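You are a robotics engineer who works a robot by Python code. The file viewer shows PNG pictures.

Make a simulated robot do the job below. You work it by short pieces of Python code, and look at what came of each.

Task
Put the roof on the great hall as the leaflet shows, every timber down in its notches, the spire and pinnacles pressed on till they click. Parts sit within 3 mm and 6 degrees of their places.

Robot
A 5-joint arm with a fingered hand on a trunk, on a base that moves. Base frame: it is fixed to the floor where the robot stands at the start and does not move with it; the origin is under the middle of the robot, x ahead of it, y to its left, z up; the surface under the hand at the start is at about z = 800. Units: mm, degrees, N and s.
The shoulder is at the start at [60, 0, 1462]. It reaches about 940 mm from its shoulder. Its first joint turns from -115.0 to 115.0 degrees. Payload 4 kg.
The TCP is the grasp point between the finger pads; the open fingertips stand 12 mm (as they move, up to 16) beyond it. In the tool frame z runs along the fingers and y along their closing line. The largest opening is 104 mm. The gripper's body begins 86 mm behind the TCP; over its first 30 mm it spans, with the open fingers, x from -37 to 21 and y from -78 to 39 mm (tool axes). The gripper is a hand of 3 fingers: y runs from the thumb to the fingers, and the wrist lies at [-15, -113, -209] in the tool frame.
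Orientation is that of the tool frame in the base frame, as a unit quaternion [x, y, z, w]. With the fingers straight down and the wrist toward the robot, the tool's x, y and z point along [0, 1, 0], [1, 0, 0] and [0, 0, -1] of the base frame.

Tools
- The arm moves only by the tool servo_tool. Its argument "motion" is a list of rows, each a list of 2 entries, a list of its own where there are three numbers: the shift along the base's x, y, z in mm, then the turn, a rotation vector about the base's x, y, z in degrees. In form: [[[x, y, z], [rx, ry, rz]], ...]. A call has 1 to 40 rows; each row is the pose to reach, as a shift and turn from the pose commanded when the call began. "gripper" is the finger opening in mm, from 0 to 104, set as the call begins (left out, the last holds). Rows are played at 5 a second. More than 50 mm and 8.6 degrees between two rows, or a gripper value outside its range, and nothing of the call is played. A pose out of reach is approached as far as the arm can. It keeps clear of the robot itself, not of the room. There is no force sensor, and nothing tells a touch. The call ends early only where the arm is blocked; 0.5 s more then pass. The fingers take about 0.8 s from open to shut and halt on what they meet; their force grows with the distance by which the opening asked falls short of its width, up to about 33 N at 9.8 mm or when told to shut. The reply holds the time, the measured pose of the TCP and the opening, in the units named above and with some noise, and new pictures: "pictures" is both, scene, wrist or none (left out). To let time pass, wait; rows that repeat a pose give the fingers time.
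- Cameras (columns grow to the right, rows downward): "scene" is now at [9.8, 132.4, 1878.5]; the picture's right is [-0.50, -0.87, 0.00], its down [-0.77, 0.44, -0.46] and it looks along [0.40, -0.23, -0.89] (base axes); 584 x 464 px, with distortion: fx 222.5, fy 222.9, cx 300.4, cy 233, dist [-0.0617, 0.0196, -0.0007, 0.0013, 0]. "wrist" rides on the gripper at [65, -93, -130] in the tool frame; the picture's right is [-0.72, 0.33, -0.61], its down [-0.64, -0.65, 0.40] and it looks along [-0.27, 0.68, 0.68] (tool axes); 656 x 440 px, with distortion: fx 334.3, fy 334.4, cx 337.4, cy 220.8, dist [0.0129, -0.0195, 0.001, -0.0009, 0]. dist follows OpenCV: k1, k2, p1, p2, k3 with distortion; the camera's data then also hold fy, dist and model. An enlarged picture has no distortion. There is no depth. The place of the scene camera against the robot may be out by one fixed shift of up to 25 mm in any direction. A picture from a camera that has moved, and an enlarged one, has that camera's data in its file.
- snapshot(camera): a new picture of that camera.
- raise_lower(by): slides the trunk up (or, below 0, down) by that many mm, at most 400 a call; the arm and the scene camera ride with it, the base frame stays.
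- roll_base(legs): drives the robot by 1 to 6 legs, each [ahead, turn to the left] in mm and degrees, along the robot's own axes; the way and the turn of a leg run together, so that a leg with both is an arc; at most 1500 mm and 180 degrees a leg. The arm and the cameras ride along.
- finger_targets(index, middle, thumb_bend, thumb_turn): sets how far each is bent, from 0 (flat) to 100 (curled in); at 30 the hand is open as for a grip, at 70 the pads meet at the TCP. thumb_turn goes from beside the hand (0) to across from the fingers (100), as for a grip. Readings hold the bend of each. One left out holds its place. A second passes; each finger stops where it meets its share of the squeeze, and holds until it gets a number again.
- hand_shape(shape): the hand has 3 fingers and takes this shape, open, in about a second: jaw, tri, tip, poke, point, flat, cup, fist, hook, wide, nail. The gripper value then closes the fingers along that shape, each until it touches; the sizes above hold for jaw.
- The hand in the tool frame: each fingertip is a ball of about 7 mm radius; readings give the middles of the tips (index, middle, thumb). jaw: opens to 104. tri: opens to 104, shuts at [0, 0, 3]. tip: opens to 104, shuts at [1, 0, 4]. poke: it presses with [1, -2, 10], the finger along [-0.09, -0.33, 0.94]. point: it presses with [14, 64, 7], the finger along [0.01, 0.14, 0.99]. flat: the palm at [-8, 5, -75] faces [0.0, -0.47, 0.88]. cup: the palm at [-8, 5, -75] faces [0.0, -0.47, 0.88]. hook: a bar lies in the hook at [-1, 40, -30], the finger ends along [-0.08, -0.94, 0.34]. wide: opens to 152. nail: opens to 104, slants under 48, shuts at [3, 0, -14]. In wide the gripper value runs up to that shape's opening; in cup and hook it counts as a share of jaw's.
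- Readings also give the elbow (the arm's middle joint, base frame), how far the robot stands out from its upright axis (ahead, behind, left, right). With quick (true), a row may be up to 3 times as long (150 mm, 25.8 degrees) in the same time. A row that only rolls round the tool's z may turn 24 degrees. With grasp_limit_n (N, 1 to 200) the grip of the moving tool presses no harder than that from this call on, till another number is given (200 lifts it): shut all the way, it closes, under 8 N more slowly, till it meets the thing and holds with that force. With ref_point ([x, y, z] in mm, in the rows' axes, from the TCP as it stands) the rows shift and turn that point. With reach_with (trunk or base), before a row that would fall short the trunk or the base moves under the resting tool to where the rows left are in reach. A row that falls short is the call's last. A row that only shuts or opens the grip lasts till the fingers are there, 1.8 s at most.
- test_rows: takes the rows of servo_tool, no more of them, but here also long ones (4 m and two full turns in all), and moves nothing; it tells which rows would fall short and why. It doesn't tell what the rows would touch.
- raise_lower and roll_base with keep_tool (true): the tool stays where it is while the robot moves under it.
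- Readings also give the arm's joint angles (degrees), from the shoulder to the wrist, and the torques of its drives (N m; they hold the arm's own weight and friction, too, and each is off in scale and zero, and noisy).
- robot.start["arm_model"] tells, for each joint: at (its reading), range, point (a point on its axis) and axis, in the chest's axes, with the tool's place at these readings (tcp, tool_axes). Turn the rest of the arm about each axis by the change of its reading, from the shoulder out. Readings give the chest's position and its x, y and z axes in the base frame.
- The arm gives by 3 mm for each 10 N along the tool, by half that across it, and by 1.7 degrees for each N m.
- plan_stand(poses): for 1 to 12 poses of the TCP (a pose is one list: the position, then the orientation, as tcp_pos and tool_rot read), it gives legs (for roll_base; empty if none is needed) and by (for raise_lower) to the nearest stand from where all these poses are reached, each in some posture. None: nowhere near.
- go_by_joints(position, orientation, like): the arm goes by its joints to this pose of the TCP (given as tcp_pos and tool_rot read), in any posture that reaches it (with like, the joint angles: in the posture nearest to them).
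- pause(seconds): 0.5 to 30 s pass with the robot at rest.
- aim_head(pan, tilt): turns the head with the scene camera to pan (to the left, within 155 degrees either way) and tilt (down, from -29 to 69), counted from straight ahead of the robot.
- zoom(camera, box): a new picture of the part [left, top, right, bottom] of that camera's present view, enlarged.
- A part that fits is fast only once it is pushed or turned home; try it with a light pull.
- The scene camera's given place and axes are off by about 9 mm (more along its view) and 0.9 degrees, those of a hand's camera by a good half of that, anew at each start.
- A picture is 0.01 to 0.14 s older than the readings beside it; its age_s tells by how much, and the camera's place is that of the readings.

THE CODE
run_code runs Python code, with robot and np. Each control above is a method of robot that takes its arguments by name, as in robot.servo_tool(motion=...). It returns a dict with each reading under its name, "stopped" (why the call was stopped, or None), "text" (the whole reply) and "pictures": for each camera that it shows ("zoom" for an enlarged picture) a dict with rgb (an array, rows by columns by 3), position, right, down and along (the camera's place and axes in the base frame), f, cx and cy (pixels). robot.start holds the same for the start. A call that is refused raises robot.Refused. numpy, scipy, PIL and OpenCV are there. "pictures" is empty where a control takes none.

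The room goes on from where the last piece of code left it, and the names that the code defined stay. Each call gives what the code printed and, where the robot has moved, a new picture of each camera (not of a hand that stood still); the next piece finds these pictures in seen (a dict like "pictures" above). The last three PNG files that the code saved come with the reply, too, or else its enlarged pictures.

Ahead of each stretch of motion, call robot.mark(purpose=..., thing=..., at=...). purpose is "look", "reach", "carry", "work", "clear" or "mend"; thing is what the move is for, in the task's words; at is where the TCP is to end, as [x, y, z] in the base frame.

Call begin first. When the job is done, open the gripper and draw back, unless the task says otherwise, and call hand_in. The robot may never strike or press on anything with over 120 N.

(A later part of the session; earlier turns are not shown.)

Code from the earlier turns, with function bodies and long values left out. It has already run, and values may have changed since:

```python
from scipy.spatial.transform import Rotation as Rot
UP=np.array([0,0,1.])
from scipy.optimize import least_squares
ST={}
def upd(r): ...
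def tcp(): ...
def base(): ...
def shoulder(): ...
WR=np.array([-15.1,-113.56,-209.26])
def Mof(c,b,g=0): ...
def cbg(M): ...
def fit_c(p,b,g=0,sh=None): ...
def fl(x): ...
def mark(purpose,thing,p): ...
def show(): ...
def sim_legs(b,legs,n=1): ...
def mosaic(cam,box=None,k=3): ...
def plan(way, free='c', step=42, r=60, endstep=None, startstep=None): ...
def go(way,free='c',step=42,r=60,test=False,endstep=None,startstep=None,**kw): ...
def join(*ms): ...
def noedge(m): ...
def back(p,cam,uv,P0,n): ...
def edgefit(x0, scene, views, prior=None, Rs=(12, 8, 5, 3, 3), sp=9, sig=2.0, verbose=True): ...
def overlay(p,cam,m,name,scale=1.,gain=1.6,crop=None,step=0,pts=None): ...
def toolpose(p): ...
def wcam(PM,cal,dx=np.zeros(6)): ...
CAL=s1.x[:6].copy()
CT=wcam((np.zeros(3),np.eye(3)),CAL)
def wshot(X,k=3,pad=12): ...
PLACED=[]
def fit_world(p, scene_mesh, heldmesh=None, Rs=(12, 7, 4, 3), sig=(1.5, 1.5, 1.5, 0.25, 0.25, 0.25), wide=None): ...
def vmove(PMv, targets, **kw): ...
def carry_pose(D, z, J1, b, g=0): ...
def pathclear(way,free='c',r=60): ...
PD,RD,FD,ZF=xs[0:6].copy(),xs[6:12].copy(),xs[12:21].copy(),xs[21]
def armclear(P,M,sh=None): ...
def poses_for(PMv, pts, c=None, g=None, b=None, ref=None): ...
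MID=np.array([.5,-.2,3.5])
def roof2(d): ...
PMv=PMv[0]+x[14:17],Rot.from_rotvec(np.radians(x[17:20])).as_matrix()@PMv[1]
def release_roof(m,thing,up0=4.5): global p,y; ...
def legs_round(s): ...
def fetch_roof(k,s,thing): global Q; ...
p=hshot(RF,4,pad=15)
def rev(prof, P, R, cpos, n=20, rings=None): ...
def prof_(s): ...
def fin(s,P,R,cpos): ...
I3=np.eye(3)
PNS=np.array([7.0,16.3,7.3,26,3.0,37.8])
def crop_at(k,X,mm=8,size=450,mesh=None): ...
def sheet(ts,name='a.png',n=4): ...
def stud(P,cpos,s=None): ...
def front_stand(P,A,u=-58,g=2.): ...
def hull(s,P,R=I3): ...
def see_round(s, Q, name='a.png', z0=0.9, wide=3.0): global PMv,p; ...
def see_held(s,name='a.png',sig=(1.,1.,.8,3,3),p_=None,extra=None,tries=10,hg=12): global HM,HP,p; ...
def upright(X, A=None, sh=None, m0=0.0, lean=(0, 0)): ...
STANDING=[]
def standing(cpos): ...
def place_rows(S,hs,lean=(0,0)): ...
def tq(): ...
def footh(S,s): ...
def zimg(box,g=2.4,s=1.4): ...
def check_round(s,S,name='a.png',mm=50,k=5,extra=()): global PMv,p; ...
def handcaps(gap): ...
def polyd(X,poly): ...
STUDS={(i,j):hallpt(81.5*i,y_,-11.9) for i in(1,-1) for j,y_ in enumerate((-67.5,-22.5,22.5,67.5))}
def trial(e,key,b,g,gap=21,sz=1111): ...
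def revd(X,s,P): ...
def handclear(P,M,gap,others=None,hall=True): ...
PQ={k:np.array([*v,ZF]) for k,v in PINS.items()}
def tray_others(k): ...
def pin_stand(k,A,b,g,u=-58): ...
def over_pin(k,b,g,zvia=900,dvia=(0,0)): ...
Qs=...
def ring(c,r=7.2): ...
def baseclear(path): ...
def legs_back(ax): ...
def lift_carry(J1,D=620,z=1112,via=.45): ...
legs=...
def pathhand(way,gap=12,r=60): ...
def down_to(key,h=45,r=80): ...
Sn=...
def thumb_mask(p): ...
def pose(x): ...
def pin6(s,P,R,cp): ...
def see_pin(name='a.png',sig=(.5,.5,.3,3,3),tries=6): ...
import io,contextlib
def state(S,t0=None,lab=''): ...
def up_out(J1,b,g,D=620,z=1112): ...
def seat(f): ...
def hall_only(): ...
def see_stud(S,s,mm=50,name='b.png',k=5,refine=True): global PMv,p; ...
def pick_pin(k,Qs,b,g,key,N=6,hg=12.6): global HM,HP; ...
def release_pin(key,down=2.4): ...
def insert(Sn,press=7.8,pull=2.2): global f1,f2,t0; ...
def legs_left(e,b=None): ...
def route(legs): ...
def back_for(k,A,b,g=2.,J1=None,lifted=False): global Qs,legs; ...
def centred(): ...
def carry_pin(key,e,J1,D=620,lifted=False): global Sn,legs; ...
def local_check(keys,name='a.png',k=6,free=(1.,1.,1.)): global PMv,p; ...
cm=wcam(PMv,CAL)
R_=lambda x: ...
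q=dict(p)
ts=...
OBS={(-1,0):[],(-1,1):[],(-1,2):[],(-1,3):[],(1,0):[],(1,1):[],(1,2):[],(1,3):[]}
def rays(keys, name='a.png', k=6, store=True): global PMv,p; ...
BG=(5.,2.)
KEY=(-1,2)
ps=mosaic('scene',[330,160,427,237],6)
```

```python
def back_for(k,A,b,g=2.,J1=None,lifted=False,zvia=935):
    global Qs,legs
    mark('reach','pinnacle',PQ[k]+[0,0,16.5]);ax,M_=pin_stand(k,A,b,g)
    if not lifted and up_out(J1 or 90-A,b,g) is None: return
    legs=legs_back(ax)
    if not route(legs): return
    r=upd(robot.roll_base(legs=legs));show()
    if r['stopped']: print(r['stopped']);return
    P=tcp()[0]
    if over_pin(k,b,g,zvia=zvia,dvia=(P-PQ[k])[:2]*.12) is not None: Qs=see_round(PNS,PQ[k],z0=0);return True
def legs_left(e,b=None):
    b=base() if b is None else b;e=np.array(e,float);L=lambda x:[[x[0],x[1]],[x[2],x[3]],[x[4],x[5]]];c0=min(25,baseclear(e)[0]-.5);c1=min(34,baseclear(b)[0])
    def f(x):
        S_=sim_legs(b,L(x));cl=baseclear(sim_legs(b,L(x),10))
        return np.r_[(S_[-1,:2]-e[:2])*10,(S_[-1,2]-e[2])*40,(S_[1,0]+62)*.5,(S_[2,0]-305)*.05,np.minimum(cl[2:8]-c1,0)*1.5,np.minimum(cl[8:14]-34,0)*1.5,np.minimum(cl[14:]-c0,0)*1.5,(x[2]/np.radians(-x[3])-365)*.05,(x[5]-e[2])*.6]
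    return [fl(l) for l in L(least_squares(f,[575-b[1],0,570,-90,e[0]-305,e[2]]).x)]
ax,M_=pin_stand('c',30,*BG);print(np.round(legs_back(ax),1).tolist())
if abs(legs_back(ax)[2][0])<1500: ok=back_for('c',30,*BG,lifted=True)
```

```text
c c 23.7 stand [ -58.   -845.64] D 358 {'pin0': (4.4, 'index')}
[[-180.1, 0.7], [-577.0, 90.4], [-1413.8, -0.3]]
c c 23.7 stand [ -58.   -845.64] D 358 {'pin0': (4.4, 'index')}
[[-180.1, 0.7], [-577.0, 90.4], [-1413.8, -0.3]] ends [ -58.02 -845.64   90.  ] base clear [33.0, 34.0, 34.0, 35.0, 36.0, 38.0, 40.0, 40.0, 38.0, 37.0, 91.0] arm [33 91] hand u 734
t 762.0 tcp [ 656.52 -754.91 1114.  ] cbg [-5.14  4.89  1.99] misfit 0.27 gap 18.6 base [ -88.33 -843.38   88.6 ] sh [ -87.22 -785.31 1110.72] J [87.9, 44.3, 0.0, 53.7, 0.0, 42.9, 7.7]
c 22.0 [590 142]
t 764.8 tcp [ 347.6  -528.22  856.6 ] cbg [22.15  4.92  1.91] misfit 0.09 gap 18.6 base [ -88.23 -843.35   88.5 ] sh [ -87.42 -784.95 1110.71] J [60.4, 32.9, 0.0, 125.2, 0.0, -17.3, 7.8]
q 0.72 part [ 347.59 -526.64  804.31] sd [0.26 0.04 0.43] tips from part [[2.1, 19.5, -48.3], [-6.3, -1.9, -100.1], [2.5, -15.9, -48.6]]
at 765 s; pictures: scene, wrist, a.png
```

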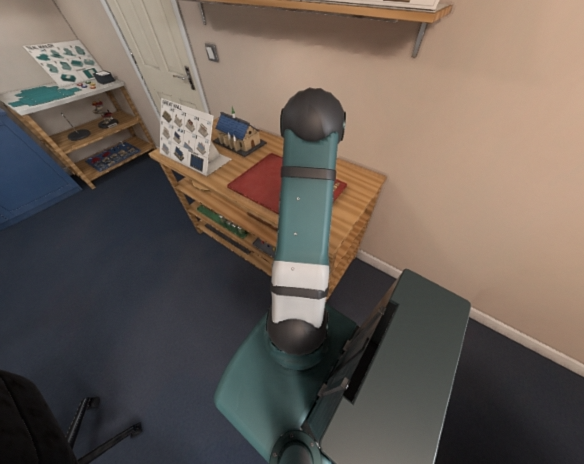

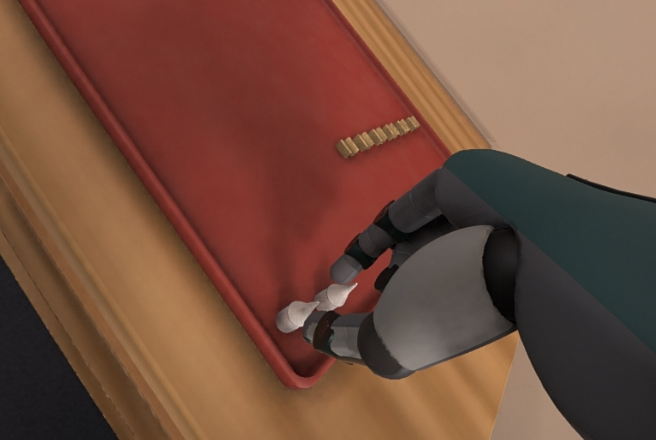

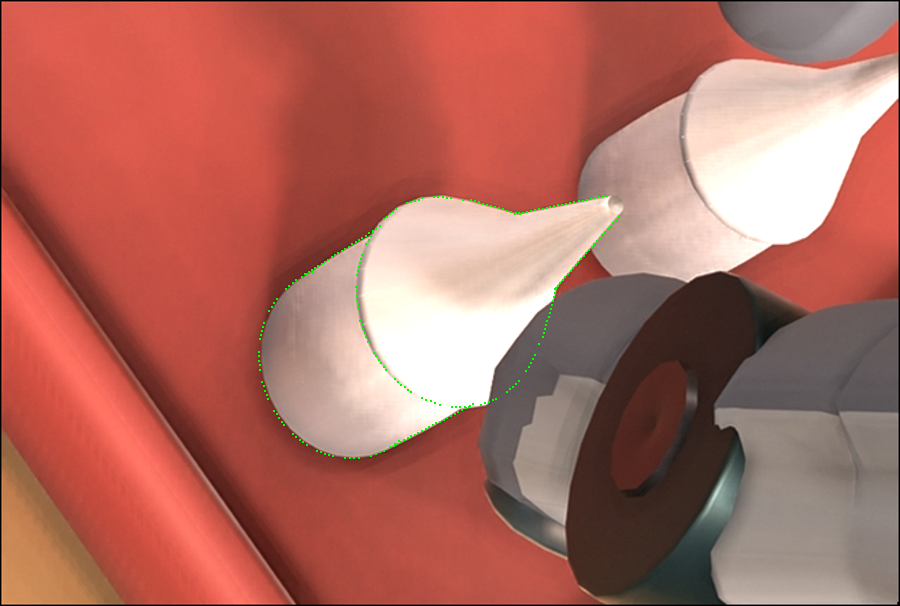

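```python
pc=p;PMc=PMv;sc_=min(2,900/max(p['rgb'].shape[:2]));cm=wcam(PMv,CAL)
for z in(8,9,10): print(z,back(p,cm,np.array([[0,185],[150,400],[290,598]])/sc_,[0,0,Qs[2]+z],UP)[:,:2].round(1).tolist(),back(p,cm,np.array([[0,430],[120,603]])/sc_,[0,0,Qs[2]+z],UP)[:,:2].round(1).tolist())
Qb=see_round(PNS,PQ['b'],z0=Qs[2]-ZF,name='b.png');PQ['b']=Qb;PMv=PMc
Pg,Mg=poses_for(PMv,[Qs+[0,0,12.6]],b=BG[0],g=BG[1],ref=np.array([-.1,-.9,3.5]))[0];print(ST['fingertips'],[(Pg+Mg@np.array(t)).round(1) for t in ST['fingertips']],handclear(Pg,Mg,19,tray_others('c'),False))
```

```text
8 [[329.3, -501.7], [329.2, -519.4], [329.3, -535.6]] [[319.6, -514.8], [319.6, -528.4]]
9 [[328.7, -501.7], [328.7, -519.3], [328.8, -535.5]] [[319.2, -514.8], [319.2, -528.3]]
10 [[328.2, -501.8], [328.2, -519.3], [328.3, -535.3]] [[318.7, -514.8], [318.7, -528.2]]
q 0.75 part [ 378.51 -533.44  803.82] sd [0.37 0.07 0.44] tips from part [[20.1, -6.5, -48.1], [11.7, -27.9, -99.9], [20.5, -41.9, -48.4]]
[[-0.7, 17.5, 4.0], [-9.1, -3.9, -47.8], [-0.3, -17.9, 3.7]] [array([ 364.9, -520.2,  817. ]), array([ 348.2, -540.9,  867.1]), array([ 331.9, -533.2,  816.1])] {'pin0': (5.0, 'index')}
at 765 s; pictures: b.png
```

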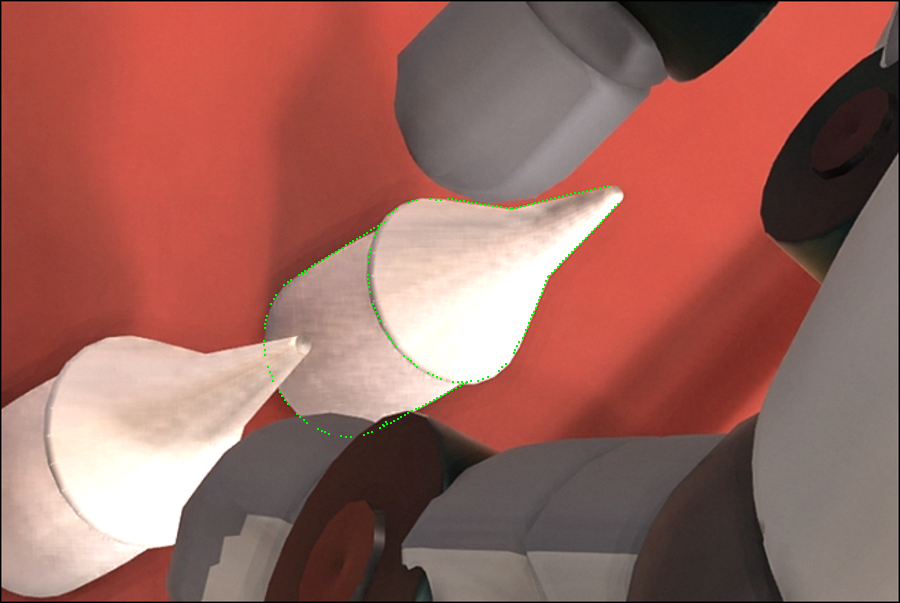

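```python
PQ['c']=Qs.copy();mark('reach','pinnacle',Qb+[0,0,16.5])
T9=poses_for(PMv,[Qs+(Qb-Qs)*[t,t,0]+[0,0,h] for t,h in ((.35,50),(.8,51),(1,50))],b=BG[0],g=BG[1],ref=MID);r=vmove(PMv,T9)
Qs=see_round(PNS,Qb,z0=.5)
Pg,Mg=poses_for(PMv,[Qs+[0,0,12.6]],b=BG[0],g=BG[1],ref=np.array([-.1,-.9,3.5]))[0];print([handclear(Pg+[0,0,h],Mg,19,tray_others('b'),False) for h in(0,10,20)])
```

```text
t 765.7 tcp [ 378.21 -533.43  856.5 ] cbg [19.8   5.12  1.82] misfit 0.10 gap 18.6 base [ -88.23 -843.35   88.5 ] sh [ -87.25 -784.8  1110.7 ] J [62.5, 35.0, 0.0, 120.4, 0.0, -14.5, 8.1]
q 0.76 part [ 378.03 -534.9   804.21] sd [0.27 0.06 0.46] tips from part [[4.8, 19.9, -47.8], [-3.6, -1.5, -99.6], [5.2, -15.5, -48.1]]
[{'pin0': (3.5, 'thumb')}, {'pin0': (6.0, 'thumb')}, {'pin0': (9.7, 'thumb')}]
at 766 s; pictures: scene, wrist, a.png
```

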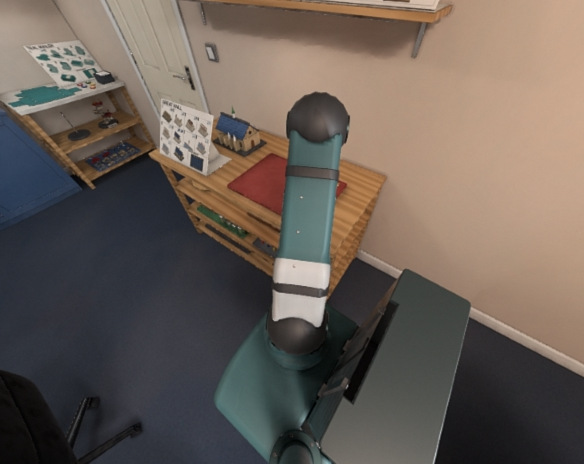

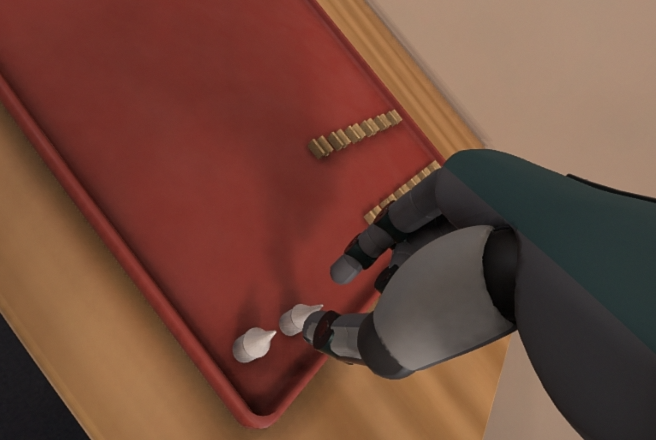

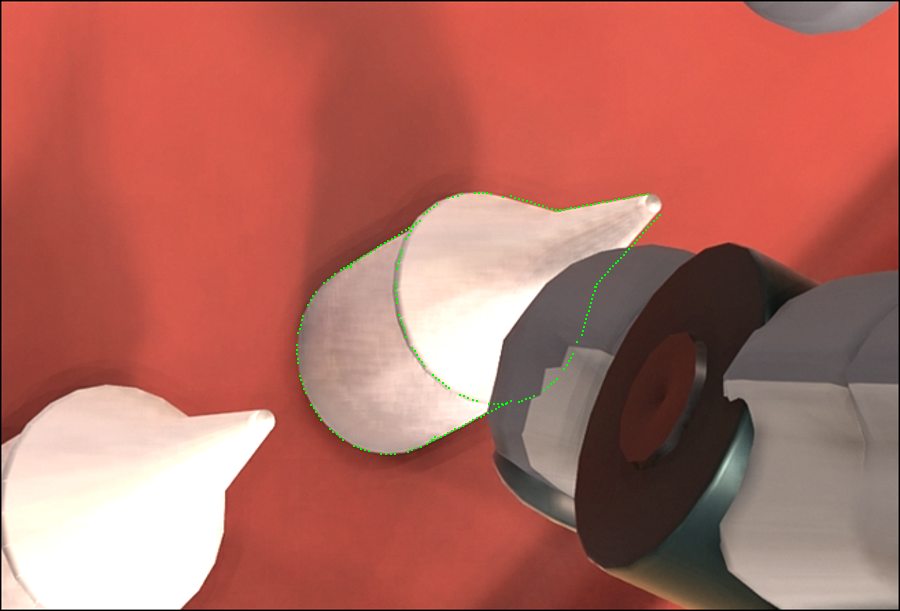

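```python
sc_=min(2,900/max(p['rgb'].shape[:2]))
for z in(0,-3,-6,-9,-12): print(z,back(p,CT,np.array([[660,400],[725,245],[600,565]])/sc_,[0,0,z],UP).round(1).tolist())
print((PQ['c']+[0,0,16.4]-Pg)@Mg)
```

```text
0 [[-0.4, -19.6, 0.0], [-0.5, -9.1, 0.0], [-0.9, -29.6, 0.0]]
-3 [[1.2, -21.3, -3.0], [1.1, -11.0, -3.0], [0.7, -31.0, -3.0]]
-6 [[2.8, -22.9, -6.0], [2.7, -12.8, -6.0], [2.4, -32.4, -6.0]]
-9 [[4.4, -24.5, -9.0], [4.3, -14.7, -9.0], [4.0, -33.8, -9.0]]
-12 [[6.0, -26.1, -12.0], [5.9, -16.6, -12.0], [5.6, -35.2, -12.0]]
[ 18.26 -26.64   0.28]
at 766 s; pictures: none, as the robot has not moved
```

```python
pick_pin('b',Qs,*BG,KEY)
for e in([470,926,0],[455,934,-22]):
    trial(e,(-1,2),5,2);trial(e,(-1,0),6,3,gap=18)
```

```text
{'pin0': (3.3, 'thumb')}
t 767.0 tcp [ 379.43 -534.85  821.9 ] cbg [19.86  5.11  2.31] misfit 0.32 gap 18.6 base [ -88.23 -843.35   88.5 ] sh [ -87.35 -784.83 1110.7 ] J [62.6, 40.5, 0.0, 119.5, 0.0, -19.7, 8.0]
[1.24, -13.42, -0.12, -3.63, -0.03, -0.51, -0.19]
t 769.7 tcp [ 380.35 -533.67  867.3 ] cbg [19.7   5.11  2.3 ] misfit 0.02 gap 7.4 base [ -88.23 -843.35   88.5 ] sh [ -87.35 -784.83 1110.6 ] J [62.7, 33.6, 0.0, 121.0, 0.0, -14.1, 8.0]
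[[0.6, 10.1, 3.9], [-9.2, -2.3, -58.5], [0.6, -13.0, 2.7]] [1.36, -12.48, -0.16, -4.76, -0.02, -0.4, -0.19]
held q 0.90 change [-0.48  1.13 -0.21 -0.62 -0.4 ] sd [0.26 0.05 0.33 0.11 0.3 ] HP [-0.14 -1.38 16.34] lean u,v [-0.6  0.4] tips [[10.6, 3.3, 12.8], [2.4, -16.6, 73.5], [-11.1, -4.6, 13.3]]
at the grip [ 1.09 -0.99  4.01]
(-1, 2) b 5 g 2 c -92.8 J1 86 reach 592 [46, 131] {'spire': (57.4, 'palm'), 'pin6': (7.3, 'index'), 'roof': (5.9, 'thumb'), 'wall': (188.5, 'camera')}
(-1, 0) b 6 g 3 c -94.6 J1 87 reach 677 [39, 218] {'spire': (12.6, 'camera'), 'pin5': (2.0, 'thumb'), 'pin6': (2.7, 'thumb'), 'roof': (5.4, 'thumb'), 'wall': (191.7, 'camera')}
(-1, 2) b 5 g 2 c -91.1 J1 63 reach 580 [42, 128] {'spire': (57.0, 'palm'), 'pin6': (7.3, 'index'), 'roof': (5.4, 'index'), 'wall': (191.7, 'camera')}
(-1, 0) b 6 g 3 c -93.1 J1 64 reach 665 [36, 202] {'spire': (15.2, 'camera'), 'pin5': (2.0, 'thumb'), 'pin6': (2.9, 'thumb'), 'roof': (5.9, 'thumb'), 'wall': (194.5, 'camera')}
at 770 s; pictures: scene, wrist, a.png
```

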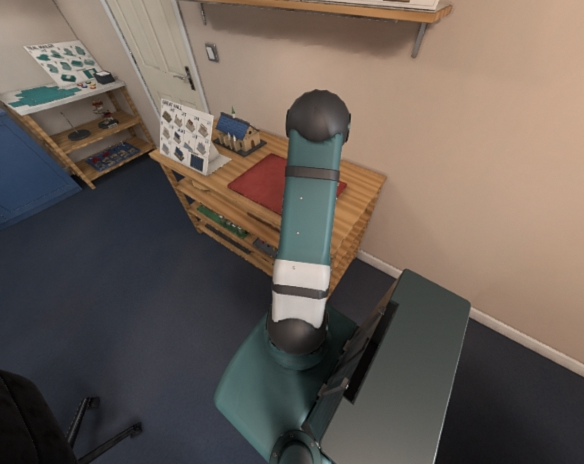

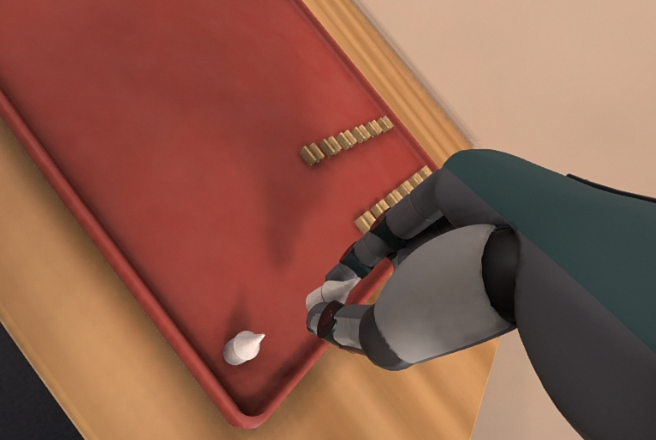

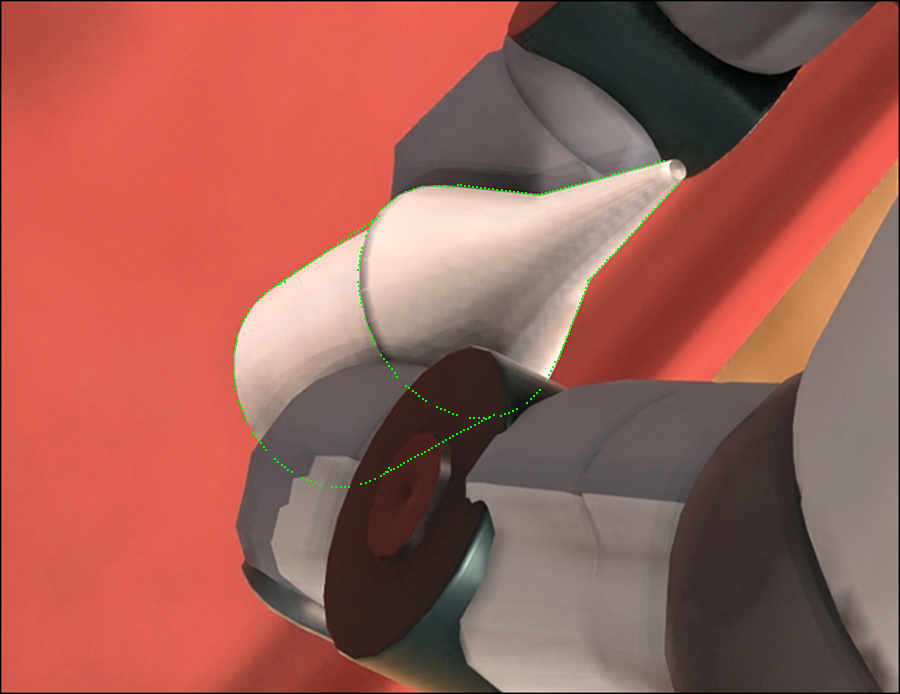

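```python
def lift_carry(J1,D=620,z=1112,via=.45):
    c_,b_,g_=cbg(upright(STUDS[(1,0)],A=0)[1]);Pc,Mc=carry_pose(D,z,J1,b_,g_);P,M=tcp();Pv=P+(Pc-P)*[.25,.25,via]
    way=[[*Pv,*cbg(Mc)],[*Pc,*cbg(Mc)]];cl=pathclear(way,r=90);print(Pc,cbg(Mc),cl)
    if min(cl)>22: return go(way,r=90,step=46)
E=[465,928,0];L_=legs_left(E);print(np.round(L_,1).tolist())
if L_[0][0]<1500: ok=carry_pin(KEY,E,86,D=615)
```

```text
[[1409.8, 0.9], [570.9, -89.4], [160.9, 0.0]]
[ 649.74 -732.17 1112.  ] [-4.73  5.72  1.84] [603 129]
t 772.3 tcp [ 649.98 -733.58 1110.6 ] cbg [-4.71  5.69  1.46] misfit 0.18 gap 7.3 base [ -88.23 -843.35   88.5 ] sh [ -87.1  -784.97 1110.71] J [86.3, 43.2, 0.0, 55.9, 0.0, 42.0, 9.0]
[[1409.8, 0.9], [570.9, -89.4], [160.9, 0.0]] ends [465. 928.  -0.] base clear [111.0, 55.0, 47.0, 42.0, 39.0, 33.0, 28.0, 27.0, 27.0, 27.0, 27.0] arm [31 94] hand u 731
t 784.8 tcp [ 603.41  207.81 1109.9 ] cbg [-92.79   5.95   1.6 ] misfit 0.14 gap 7.0 base [463.04 938.48   0.7 ] sh [ 522.94  941.29 1110.39] J [86.3, 42.9, 0.0, 56.6, 0.0, 41.5, 9.4]
[-93.37   5.72   1.84] reach 609 {'spire': (59.2, 'palm'), 'pin6': (7.9, 'index'), 'roof': (6.4, 'thumb'), 'wall': (190.1, 'camera')} [44, 147] [36.4]
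[47 99] {'spire': (62.4, 'palm'), 'pin6': (21.7, 'index'), 'roof': (20.1, 'thumb'), 'wall': (181.5, 'camera')}
t 786.5 tcp [593.1  213.57 916.3 ] cbg [-93.6    5.73   1.59] misfit -0.26 gap 6.8 base [463.04 938.48   0.7 ] sh [ 522.82  941.35 1110.41] J [87.1, 52.9, 0.0, 71.1, 0.0, 17.1, 9.1]
held q 0.83 change [ 0.43  1.06 -0.02  0.39  0.39] sd [0.21 0.04 0.26 0.11 0.3 ] HP [ 0.81 -0.67 16.48] lean u,v [-0.5 -0.4] tips [[10.2, 2.2, 12.9], [1.6, -17.3, 73.7], [-10.7, -4.3, 12.9]]
at the grip [ 1.94 -0.23  4.14]
fit: [(163, 163, 0.52)]
tool corr [ 0.04 -0.91  0.04 -0.3  -0.09  0.16] sd [0.13 0.08 0.19 0.08 0.13 0.05]
fit: [(28, 28, 0.4)]
stud [-0.11 -0.03] [0.07 0.09]
foot - stud [ 1.27 -0.28 27.35] lean [-0.7 -0.2]
at 786 s; pictures: scene, wrist, a.png, b.png
```

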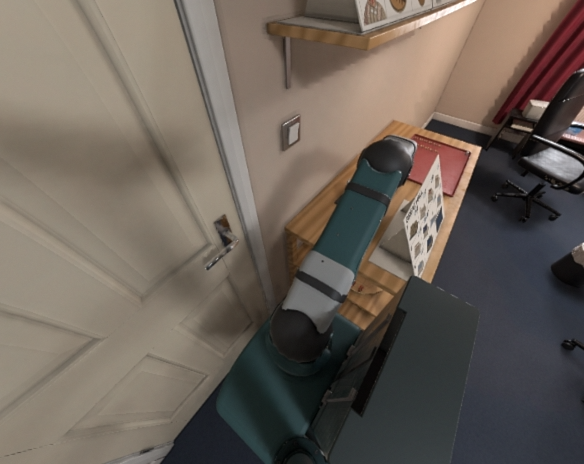

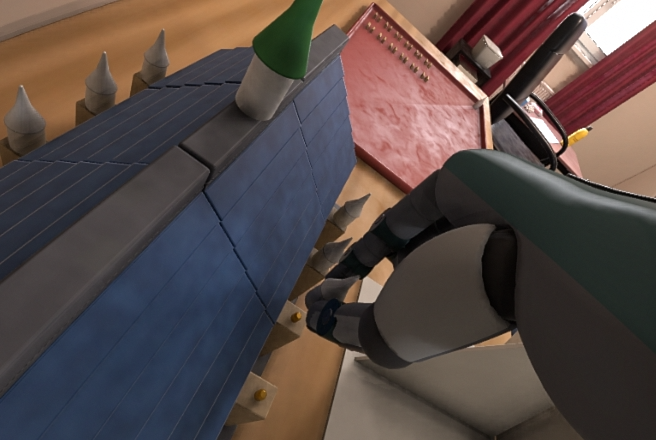

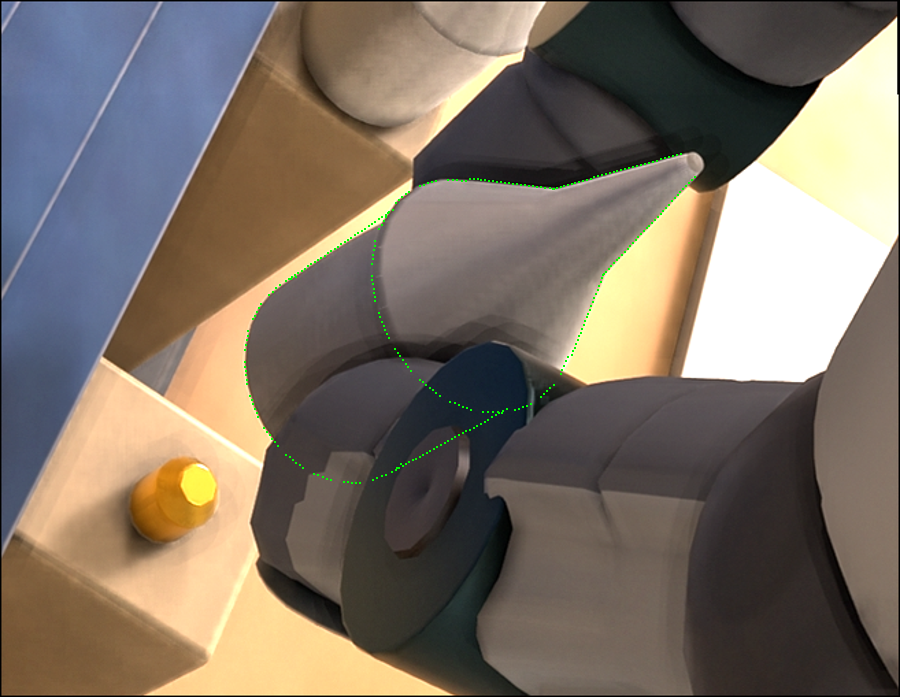

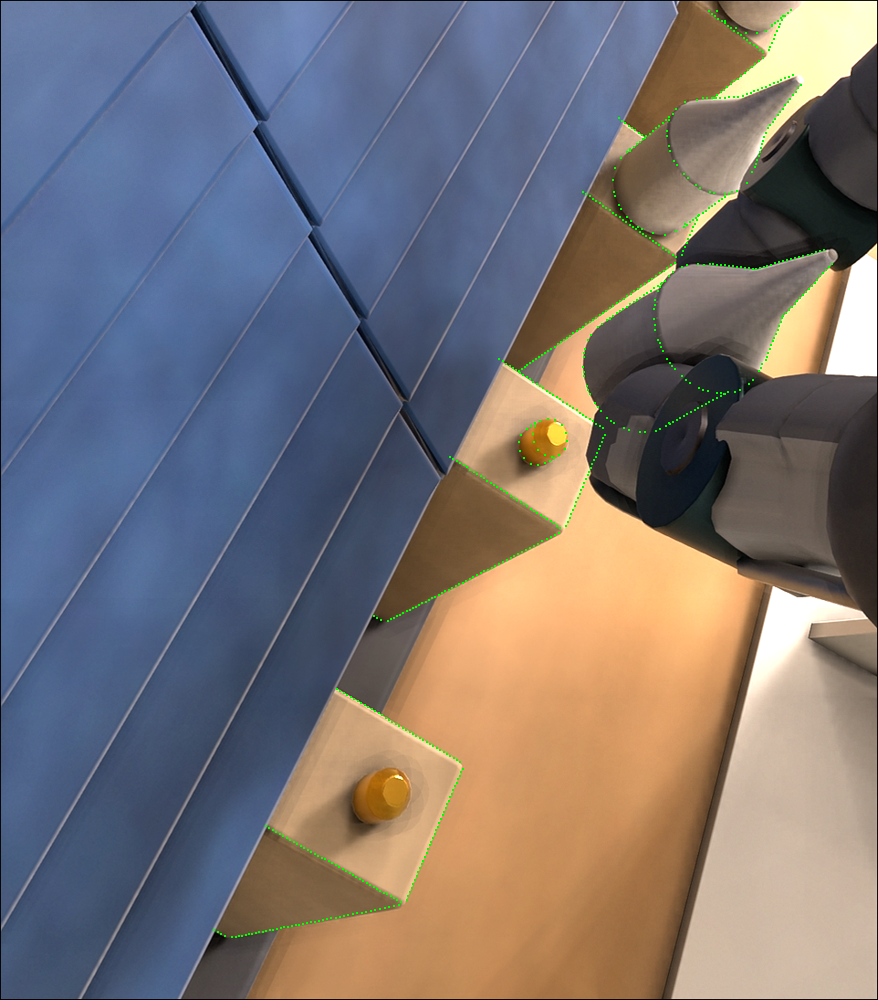

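```python
PMk=PMv;rays([(-1,0),(-1,1)],'c.png');PMv=PMk
def solve_h(q):
    A=np.concatenate([np.c_[np.eye(2),-d] for o,d in OBS[q]]);b_=np.concatenate([o for o,d in OBS[q]]);return np.linalg.lstsq(A,b_,rcond=None)[0].round(2)
print(solve_h((-1,0)),solve_h((-1,1)))
ok=insert(Sn,pull=1.6);print(ok)
if ok: release_pin(KEY,down=2.6)
```

```text
(-1, 0) offset [-0.7  -1.25] sd [0.06 0.11] seen from [0.36 1.01]
(-1, 1) offset [ 0.01 -0.19] sd [0.05 0.08] seen from [0.35 0.76]
[-0.01  0.67  1.88] [0.19 0.24 0.56]
t 787.7 tcp [590.97 211.52 897.1 ] cbg [-92.34   5.12   2.33] misfit 0.37 gap 6.8 base [463.04 938.48   0.7 ] sh [ 522.94  941.28 1110.4 ] J [87.1, 54.5, 0.0, 71.4, 0.0, 14.6, 7.8]
above foot [ 0.34 -0.88  9.55] lean [0.1 0.4] HP [ 0.84 -0.68 16.52] force [0. 0. 0.] gap 6.8
t 789.0 tcp [590.72 213.53 888.3 ] cbg [-92.78   5.25   1.6 ] misfit 0.19 gap 7.4 base [463.04 938.48   0.7 ] sh [ 522.91  941.38 1110.4 ] J [87.1, 55.5, 0.0, 70.8, 0.0, 14.9, 8.3]
on foot [-0.41 -0.02  0.94] lean [-2.2 -0.8] HP [ 1.17 -0.47 16.52] force [-0.1  0.9  1.9] gap 7.4
t 790.0 tcp [592.31 213.04 886.4 ] cbg [-92.8    5.31   1.93] misfit -0.03 gap 7.7 base [463.04 938.48   0.7 ] sh [ 521.98  942.88 1112.01] J [87.1, 55.8, 0.0, 70.9, 0.0, 14.1, 8.3]
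pressed foot [-0.66 -1.09 -1.81] lean [-0.1  0.2] HP [ 0.35 -0.06 16.12] force [6.5 7.2 5. ] gap 7.7
t 791.0 tcp [592.12 212.98 888.5 ] cbg [-92.78   5.25   1.6 ] misfit -0.10 gap 7.3 base [463.04 938.48   0.7 ] sh [ 521.32  940.   1110.39] J [87.1, 55.4, 0.0, 70.9, 0.0, 14.8, 8.3]
pulled foot [-0.13 -0.14 -0.08] lean [0.5 0.9] HP [ 0.71 -0.7  16.47] force [-4.3 -4.3 -3.2] gap 7.3
seat -0.64 0.09 pull -4.3
True
t 791.5 tcp [592.13 212.57 888.  ] cbg [-92.79   5.27   1.71] misfit -0.09 gap 7.0 base [463.04 938.48   0.7 ] sh [ 521.31  940.42 1110.6 ] J [87.1, 55.6, 0.0, 70.9, 0.0, 14.6, 8.3]
t 793.7 tcp [591.15 213.86 935.7 ] cbg [-92.79   5.27   1.71] misfit -0.01 gap 18.5 base [463.04 938.48   0.7 ] sh [ 521.29  940.51 1110.5 ] J [87.1, 51.0, 0.0, 71.0, 0.0, 19.1, 8.3]
(-1, 2) [-0.03  0.03 -0.01  0.5   1.09] height if on the stud axis -0.03
(-1, 1) [-0.12 -0.32 -0.26  0.5   1.35] height if on the stud axis 0.19
at 794 s; pictures: scene, wrist, c.png, b.png, a.png
```

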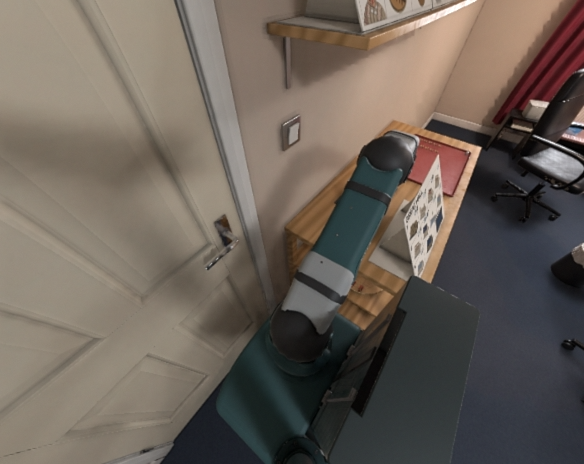

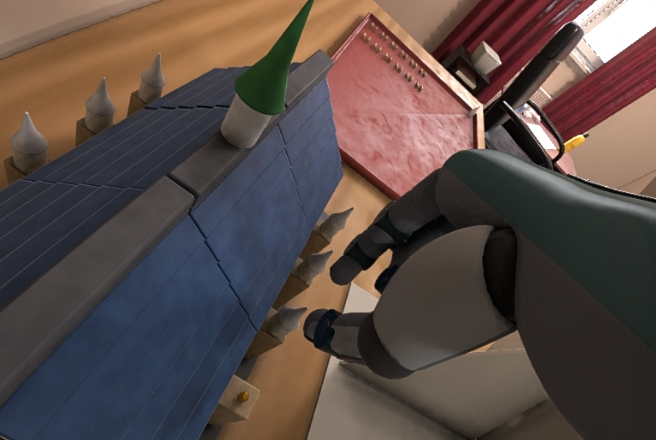

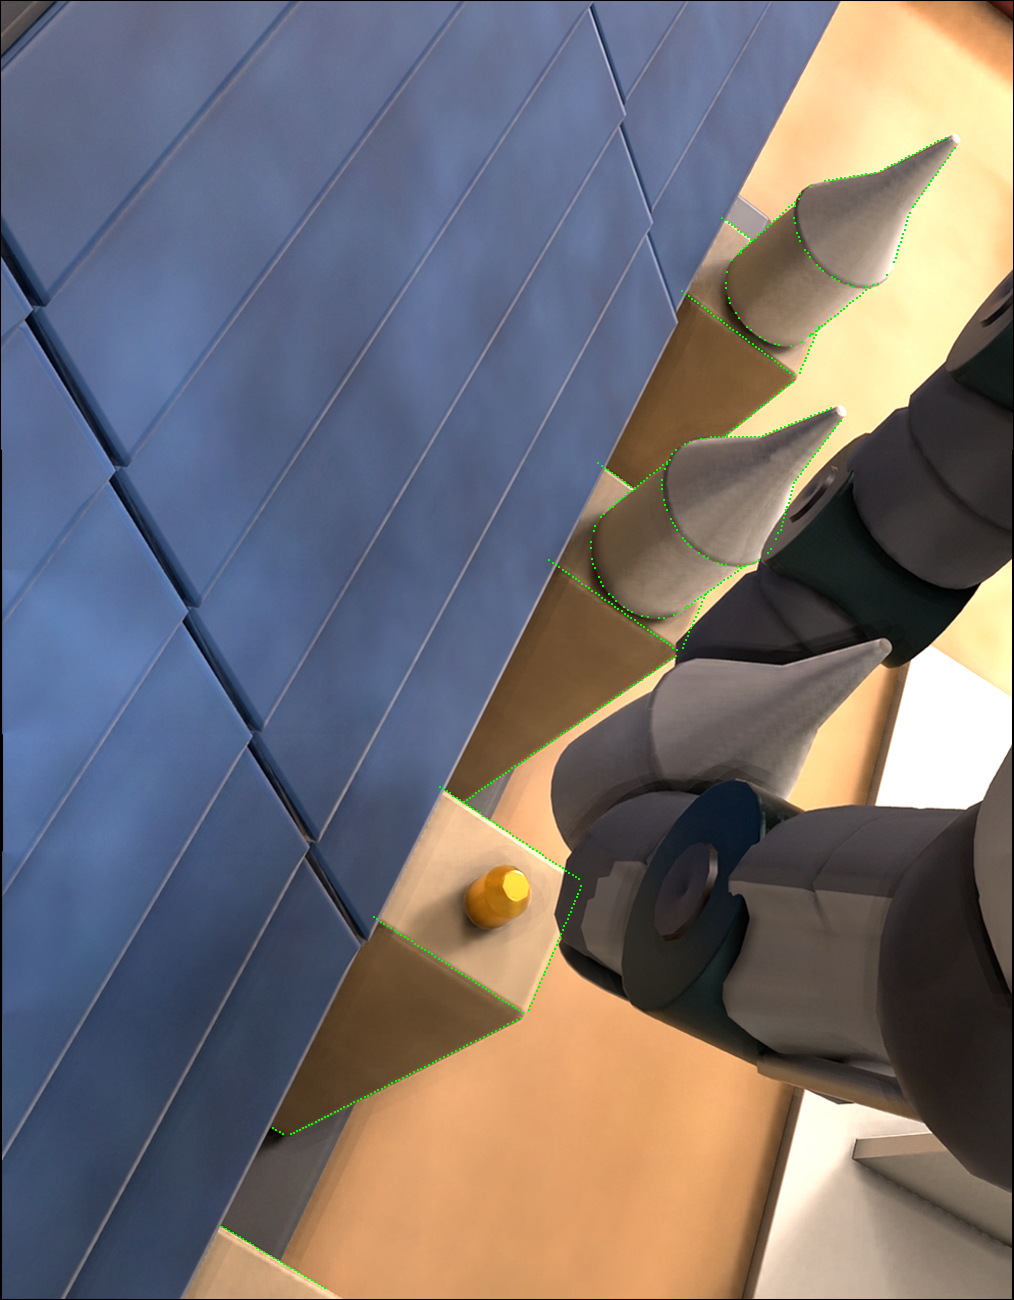

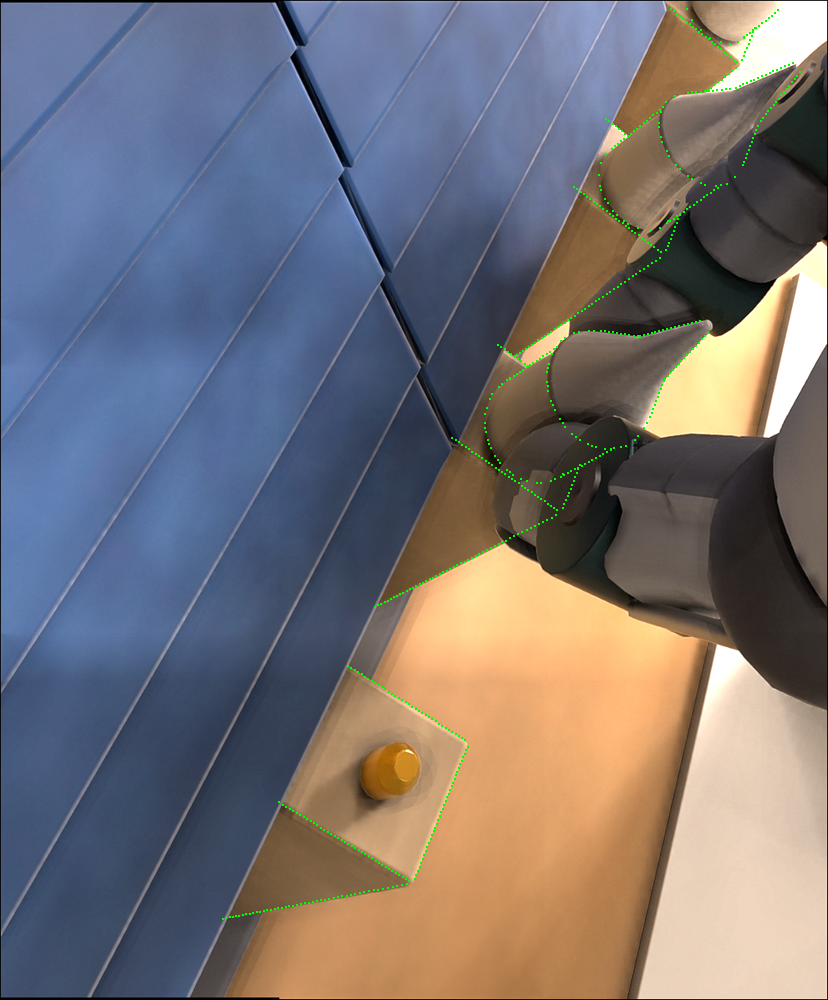

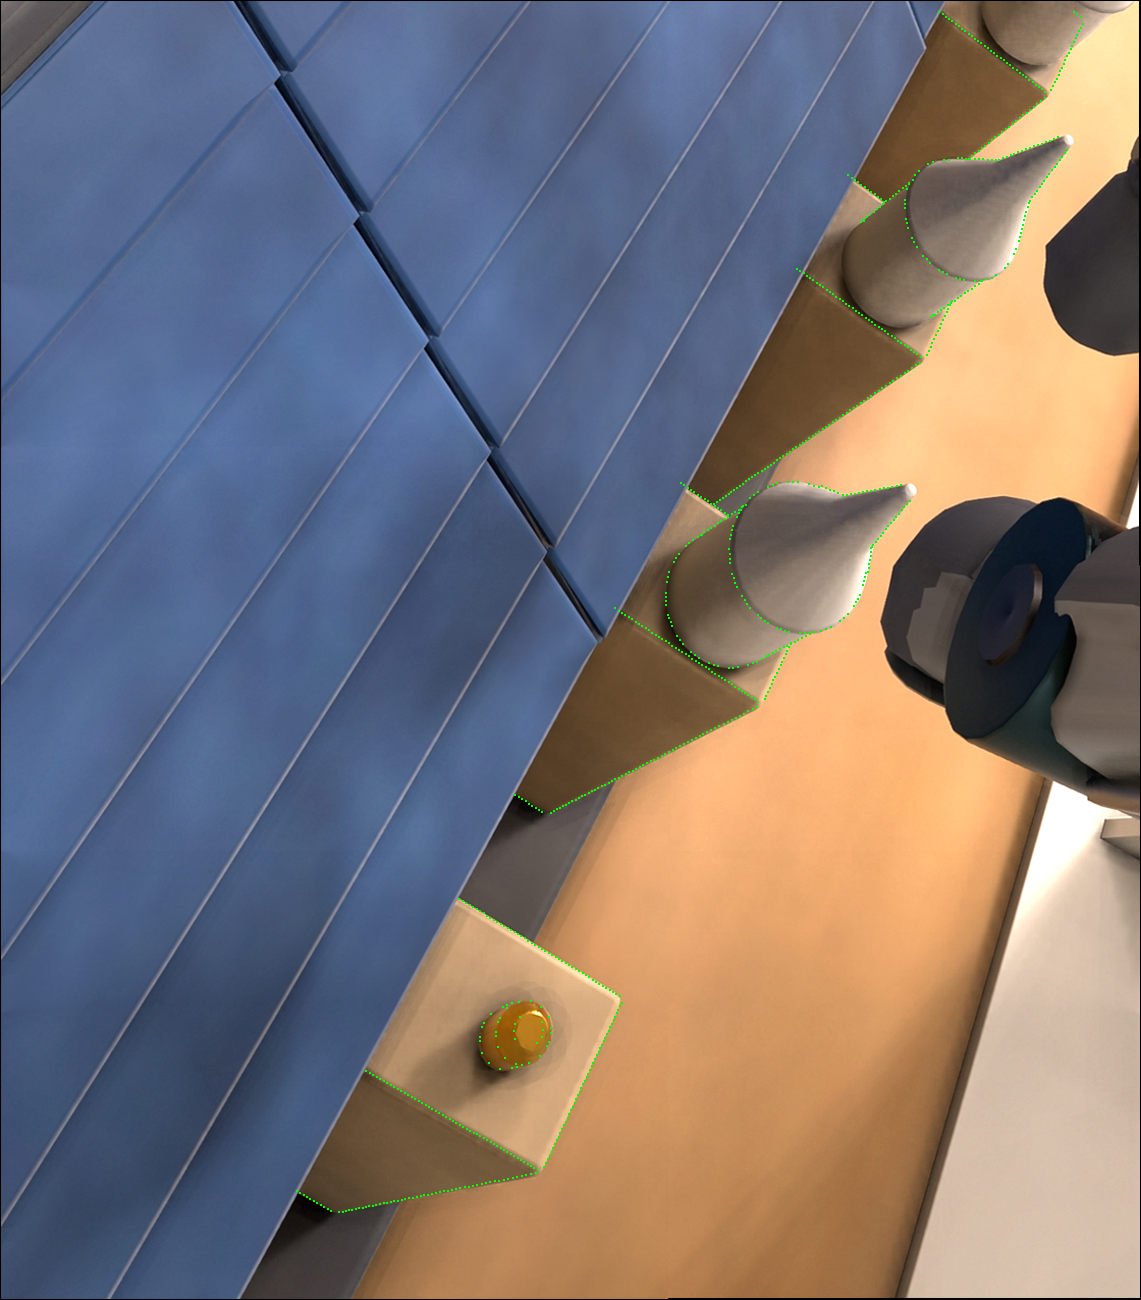

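```python
import inspect
print(STANDING.keys() if isinstance(STANDING,dict) else [s[0] if isinstance(s,(tuple,list)) else s for s in STANDING])
print(STUDS)
print(tcp(),base(),shoulder())
```

```text
[array([ 8.  , 24.  , 10.4 , 40.  ,  4.45, 65.6 ]), array([ 7.  , 16.2 ,  7.4 , 26.1 ,  3.05, 38.3 ]), array([ 7.  , 16.2 ,  7.4 , 26.1 ,  3.05, 38.3 ]), array([ 7.  , 16.2 ,  7.4 , 26.1 ,  3.05, 38.3 ]), array([ 7.  , 16.2 ,  7.4 , 26.1 ,  3.05, 38.3 ]), array([ 7.  , 16.2 ,  7.4 , 26.1 ,  3.05, 38.3 ]), array([ 7.  , 16.2 ,  7.4 , 26.1 ,  3.05, 38.3 ]), array([ 7.  , 16.2 ,  7.4 , 26.1 ,  3.05, 38.3 ])]
{(1, 0): array([753.01, 115.7 , 871.91]), (1, 1): array([755.02, 160.65, 871.91]), (1, 2): array([757.03, 205.61, 871.91]), (1, 3): array([759.04, 250.56, 871.91]), (-1, 0): array([590.17, 122.98, 871.91]), (-1, 1): array([592.18, 167.93, 871.91]), (-1, 2): array([594.19, 212.89, 871.91]), (-1, 3): array([596.2 , 257.84, 871.91])}
(array([591.15, 213.86, 935.7 ]), array([[ 0.99, -0.05,  0.09],
       [-0.05, -1.  , -0.03],
       [ 0.09,  0.03, -1.  ]])) [463.04 938.48   0.7 ] [ 521.29  940.51 1110.5 ]
at 794 s; pictures: none, as the robot has not moved
```

```python
e=base()
sav=list(STANDING)
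oth=[s for s in STANDING if np.linalg.norm(s[1]-STUDS[(-1,0)])>3]
sh=shoulder()
for b,g in [(4,2),(5,3),(6,3),(6,4),(8,4),(8,6),(10,6),(3,4),(5,5)]:
    G=STUDS[(-1,0)]+[0,0,14];P=G+[0,0,3.5];c=fit_c(P,b,g,sh);M=Mof(c,b,g);P=G-M@MID
    print(b,g,'c %.1f reach %.0f'%(c,np.linalg.norm(P+M@WR-sh)),armclear(P,M,sh),handclear(P,M,18,oth))
print(MID,ST['fingertips'],ST['finger_gap'])
print(OBS[(-1,0)],solve_h((-1,0)))
```

```text
4 2 c -91.6 reach 698 [39, 284] {'spire': (13.2, 'camera'), 'pin5': (3.9, 'thumb'), 'roof': (5.7, 'index'), 'wall': (192.1, 'camera')}
5 3 c -92.7 reach 693 [39, 259] {'spire': (14.4, 'camera'), 'pin5': (3.3, 'thumb'), 'roof': (5.9, 'thumb'), 'wall': (192.5, 'camera')}
6 3 c -94.0 reach 692 [38, 257] {'spire': (13.9, 'camera'), 'pin5': (3.1, 'thumb'), 'roof': (5.6, 'thumb'), 'wall': (192.7, 'camera')}
6 4 c -93.9 reach 689 [38, 247] {'spire': (15.7, 'camera'), 'pin5': (2.6, 'thumb'), 'roof': (5.6, 'thumb'), 'wall': (192.9, 'camera')}
8 4 c -96.4 reach 687 [36, 243] {'spire': (14.9, 'camera'), 'pin5': (2.3, 'thumb'), 'roof': (4.9, 'thumb'), 'wall': (193.5, 'camera')}
8 6 c -96.0 reach 681 [35, 230] {'spire': (18.5, 'camera'), 'pin5': (1.3, 'thumb'), 'roof': (5.0, 'thumb'), 'wall': (193.7, 'camera')}
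10 6 c -98.3 reach 679 [34, 227] {'spire': (18.0, 'camera'), 'pin5': (1.0, 'thumb'), 'roof': (4.4, 'thumb'), 'wall': (194.5, 'camera')}
3 4 c -90.1 reach 691 [41, 252] {'spire': (17.6, 'camera'), 'pin5': (2.9, 'thumb'), 'roof': (5.2, 'index'), 'wall': (192.2, 'camera')}
5 5 c -92.5 reach 687 [38, 241] {'spire': (18.1, 'camera'), 'pin5': (2.2, 'thumb'), 'roof': (6.0, 'thumb'), 'wall': (192.7, 'camera')}
[ 0.5 -0.2  3.5] [[0.0, 16.0, 4.0], [-8.5, -4.6, -46.6], [-0.6, -17.0, 2.7]] 18.5
[(array([-0.66, -0.65]), array([0.35, 0.72])), (array([-0.31, -0.15]), array([0.15, 0.42])), (array([-0.7 , -1.25]), array([0.36, 1.01]))] [-0.01  0.67  1.88]
at 794 s; pictures: none, as the robot has not moved
```

```python
key=(-1,0);b_,g_=5.,3.6
G=STUDS[key]+[0,0,56];c=fit_c(G,b_,g_);Pa=G-Mof(c,b_,g_)@MID;c=fit_c(Pa,b_,g_)
way=[[*Pa,c,b_,g_]];print(Pa,c,pathclear(way),pathhand(way,18.5))
# check the whole way down too
Pd=Pa-[0,0,52];print(robot.test_rows(motion=plan(way+[[*Pd,c,b_,g_]],r=5))['text'])
```

```text
[589.37 123.03 931.36] -92.71934044666533 [ 44 142] {'spire': (32.3, 'camera'), 'pin6': (10.8, 'thumb'), 'pin7': (13.2, 'thumb'), 'roof': (29.9, 'thumb'), 'wall': (191.6, 'camera'), 'pin5': (11.9, 'index')}
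every row is in reach
fingertips at the last pose, as now bent (base frame): [[596.0, -55.0, 877.0], [592.0, -29.0, 926.0], [607.0, -24.0, 876.0]]
at 794 s; pictures: scene, wrist
```

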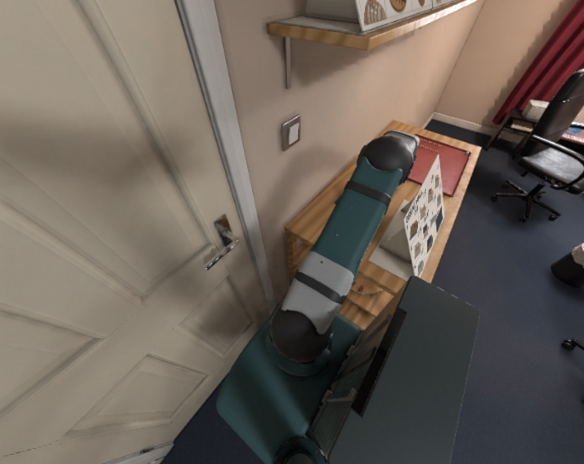

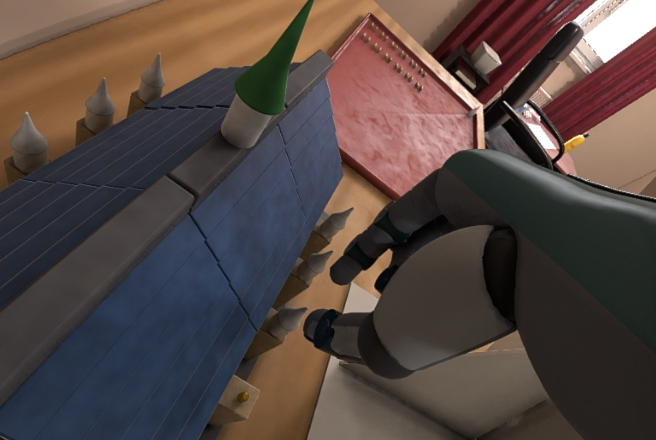

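```python
mark('mend','pinnacle',STUDS[key]+[0,0,17.5])
r=go(way,step=30,endstep=8)
rays([(-1,0),(-1,1)],'b.png')
Qs=see_round(PNS,STUDS[key]+[0,0,.6],'a.png',z0=.9)
print(solve_h(key))
```

```text
t 795.1 tcp [588.86 122.21 933.2 ] cbg [-92.73   4.83   3.29] misfit -0.19 gap 18.5 base [463.04 938.48   0.7 ] sh [ 521.24  940.29 1110.6 ] J [87.6, 75.0, 0.0, 25.8, 0.0, 38.6, 7.5]
(-1, 0) offset [-0.64 -0.46] sd [0.05 0.05] seen from [0.33 0.5 ]
(-1, 1) offset [-0.14 -0.27] sd [0.03 0.03] seen from [0.32 0.26]
q 0.71 part [588.54 122.42 873.32] sd [0.15 0.24 0.46] tips from part [[6.0, 19.0, -54.8], [-2.5, -1.6, -105.4], [5.4, -14.0, -56.1]]
[-0.05  0.54  1.76]
at 795 s; pictures: scene, wrist, b.png, a.png
```

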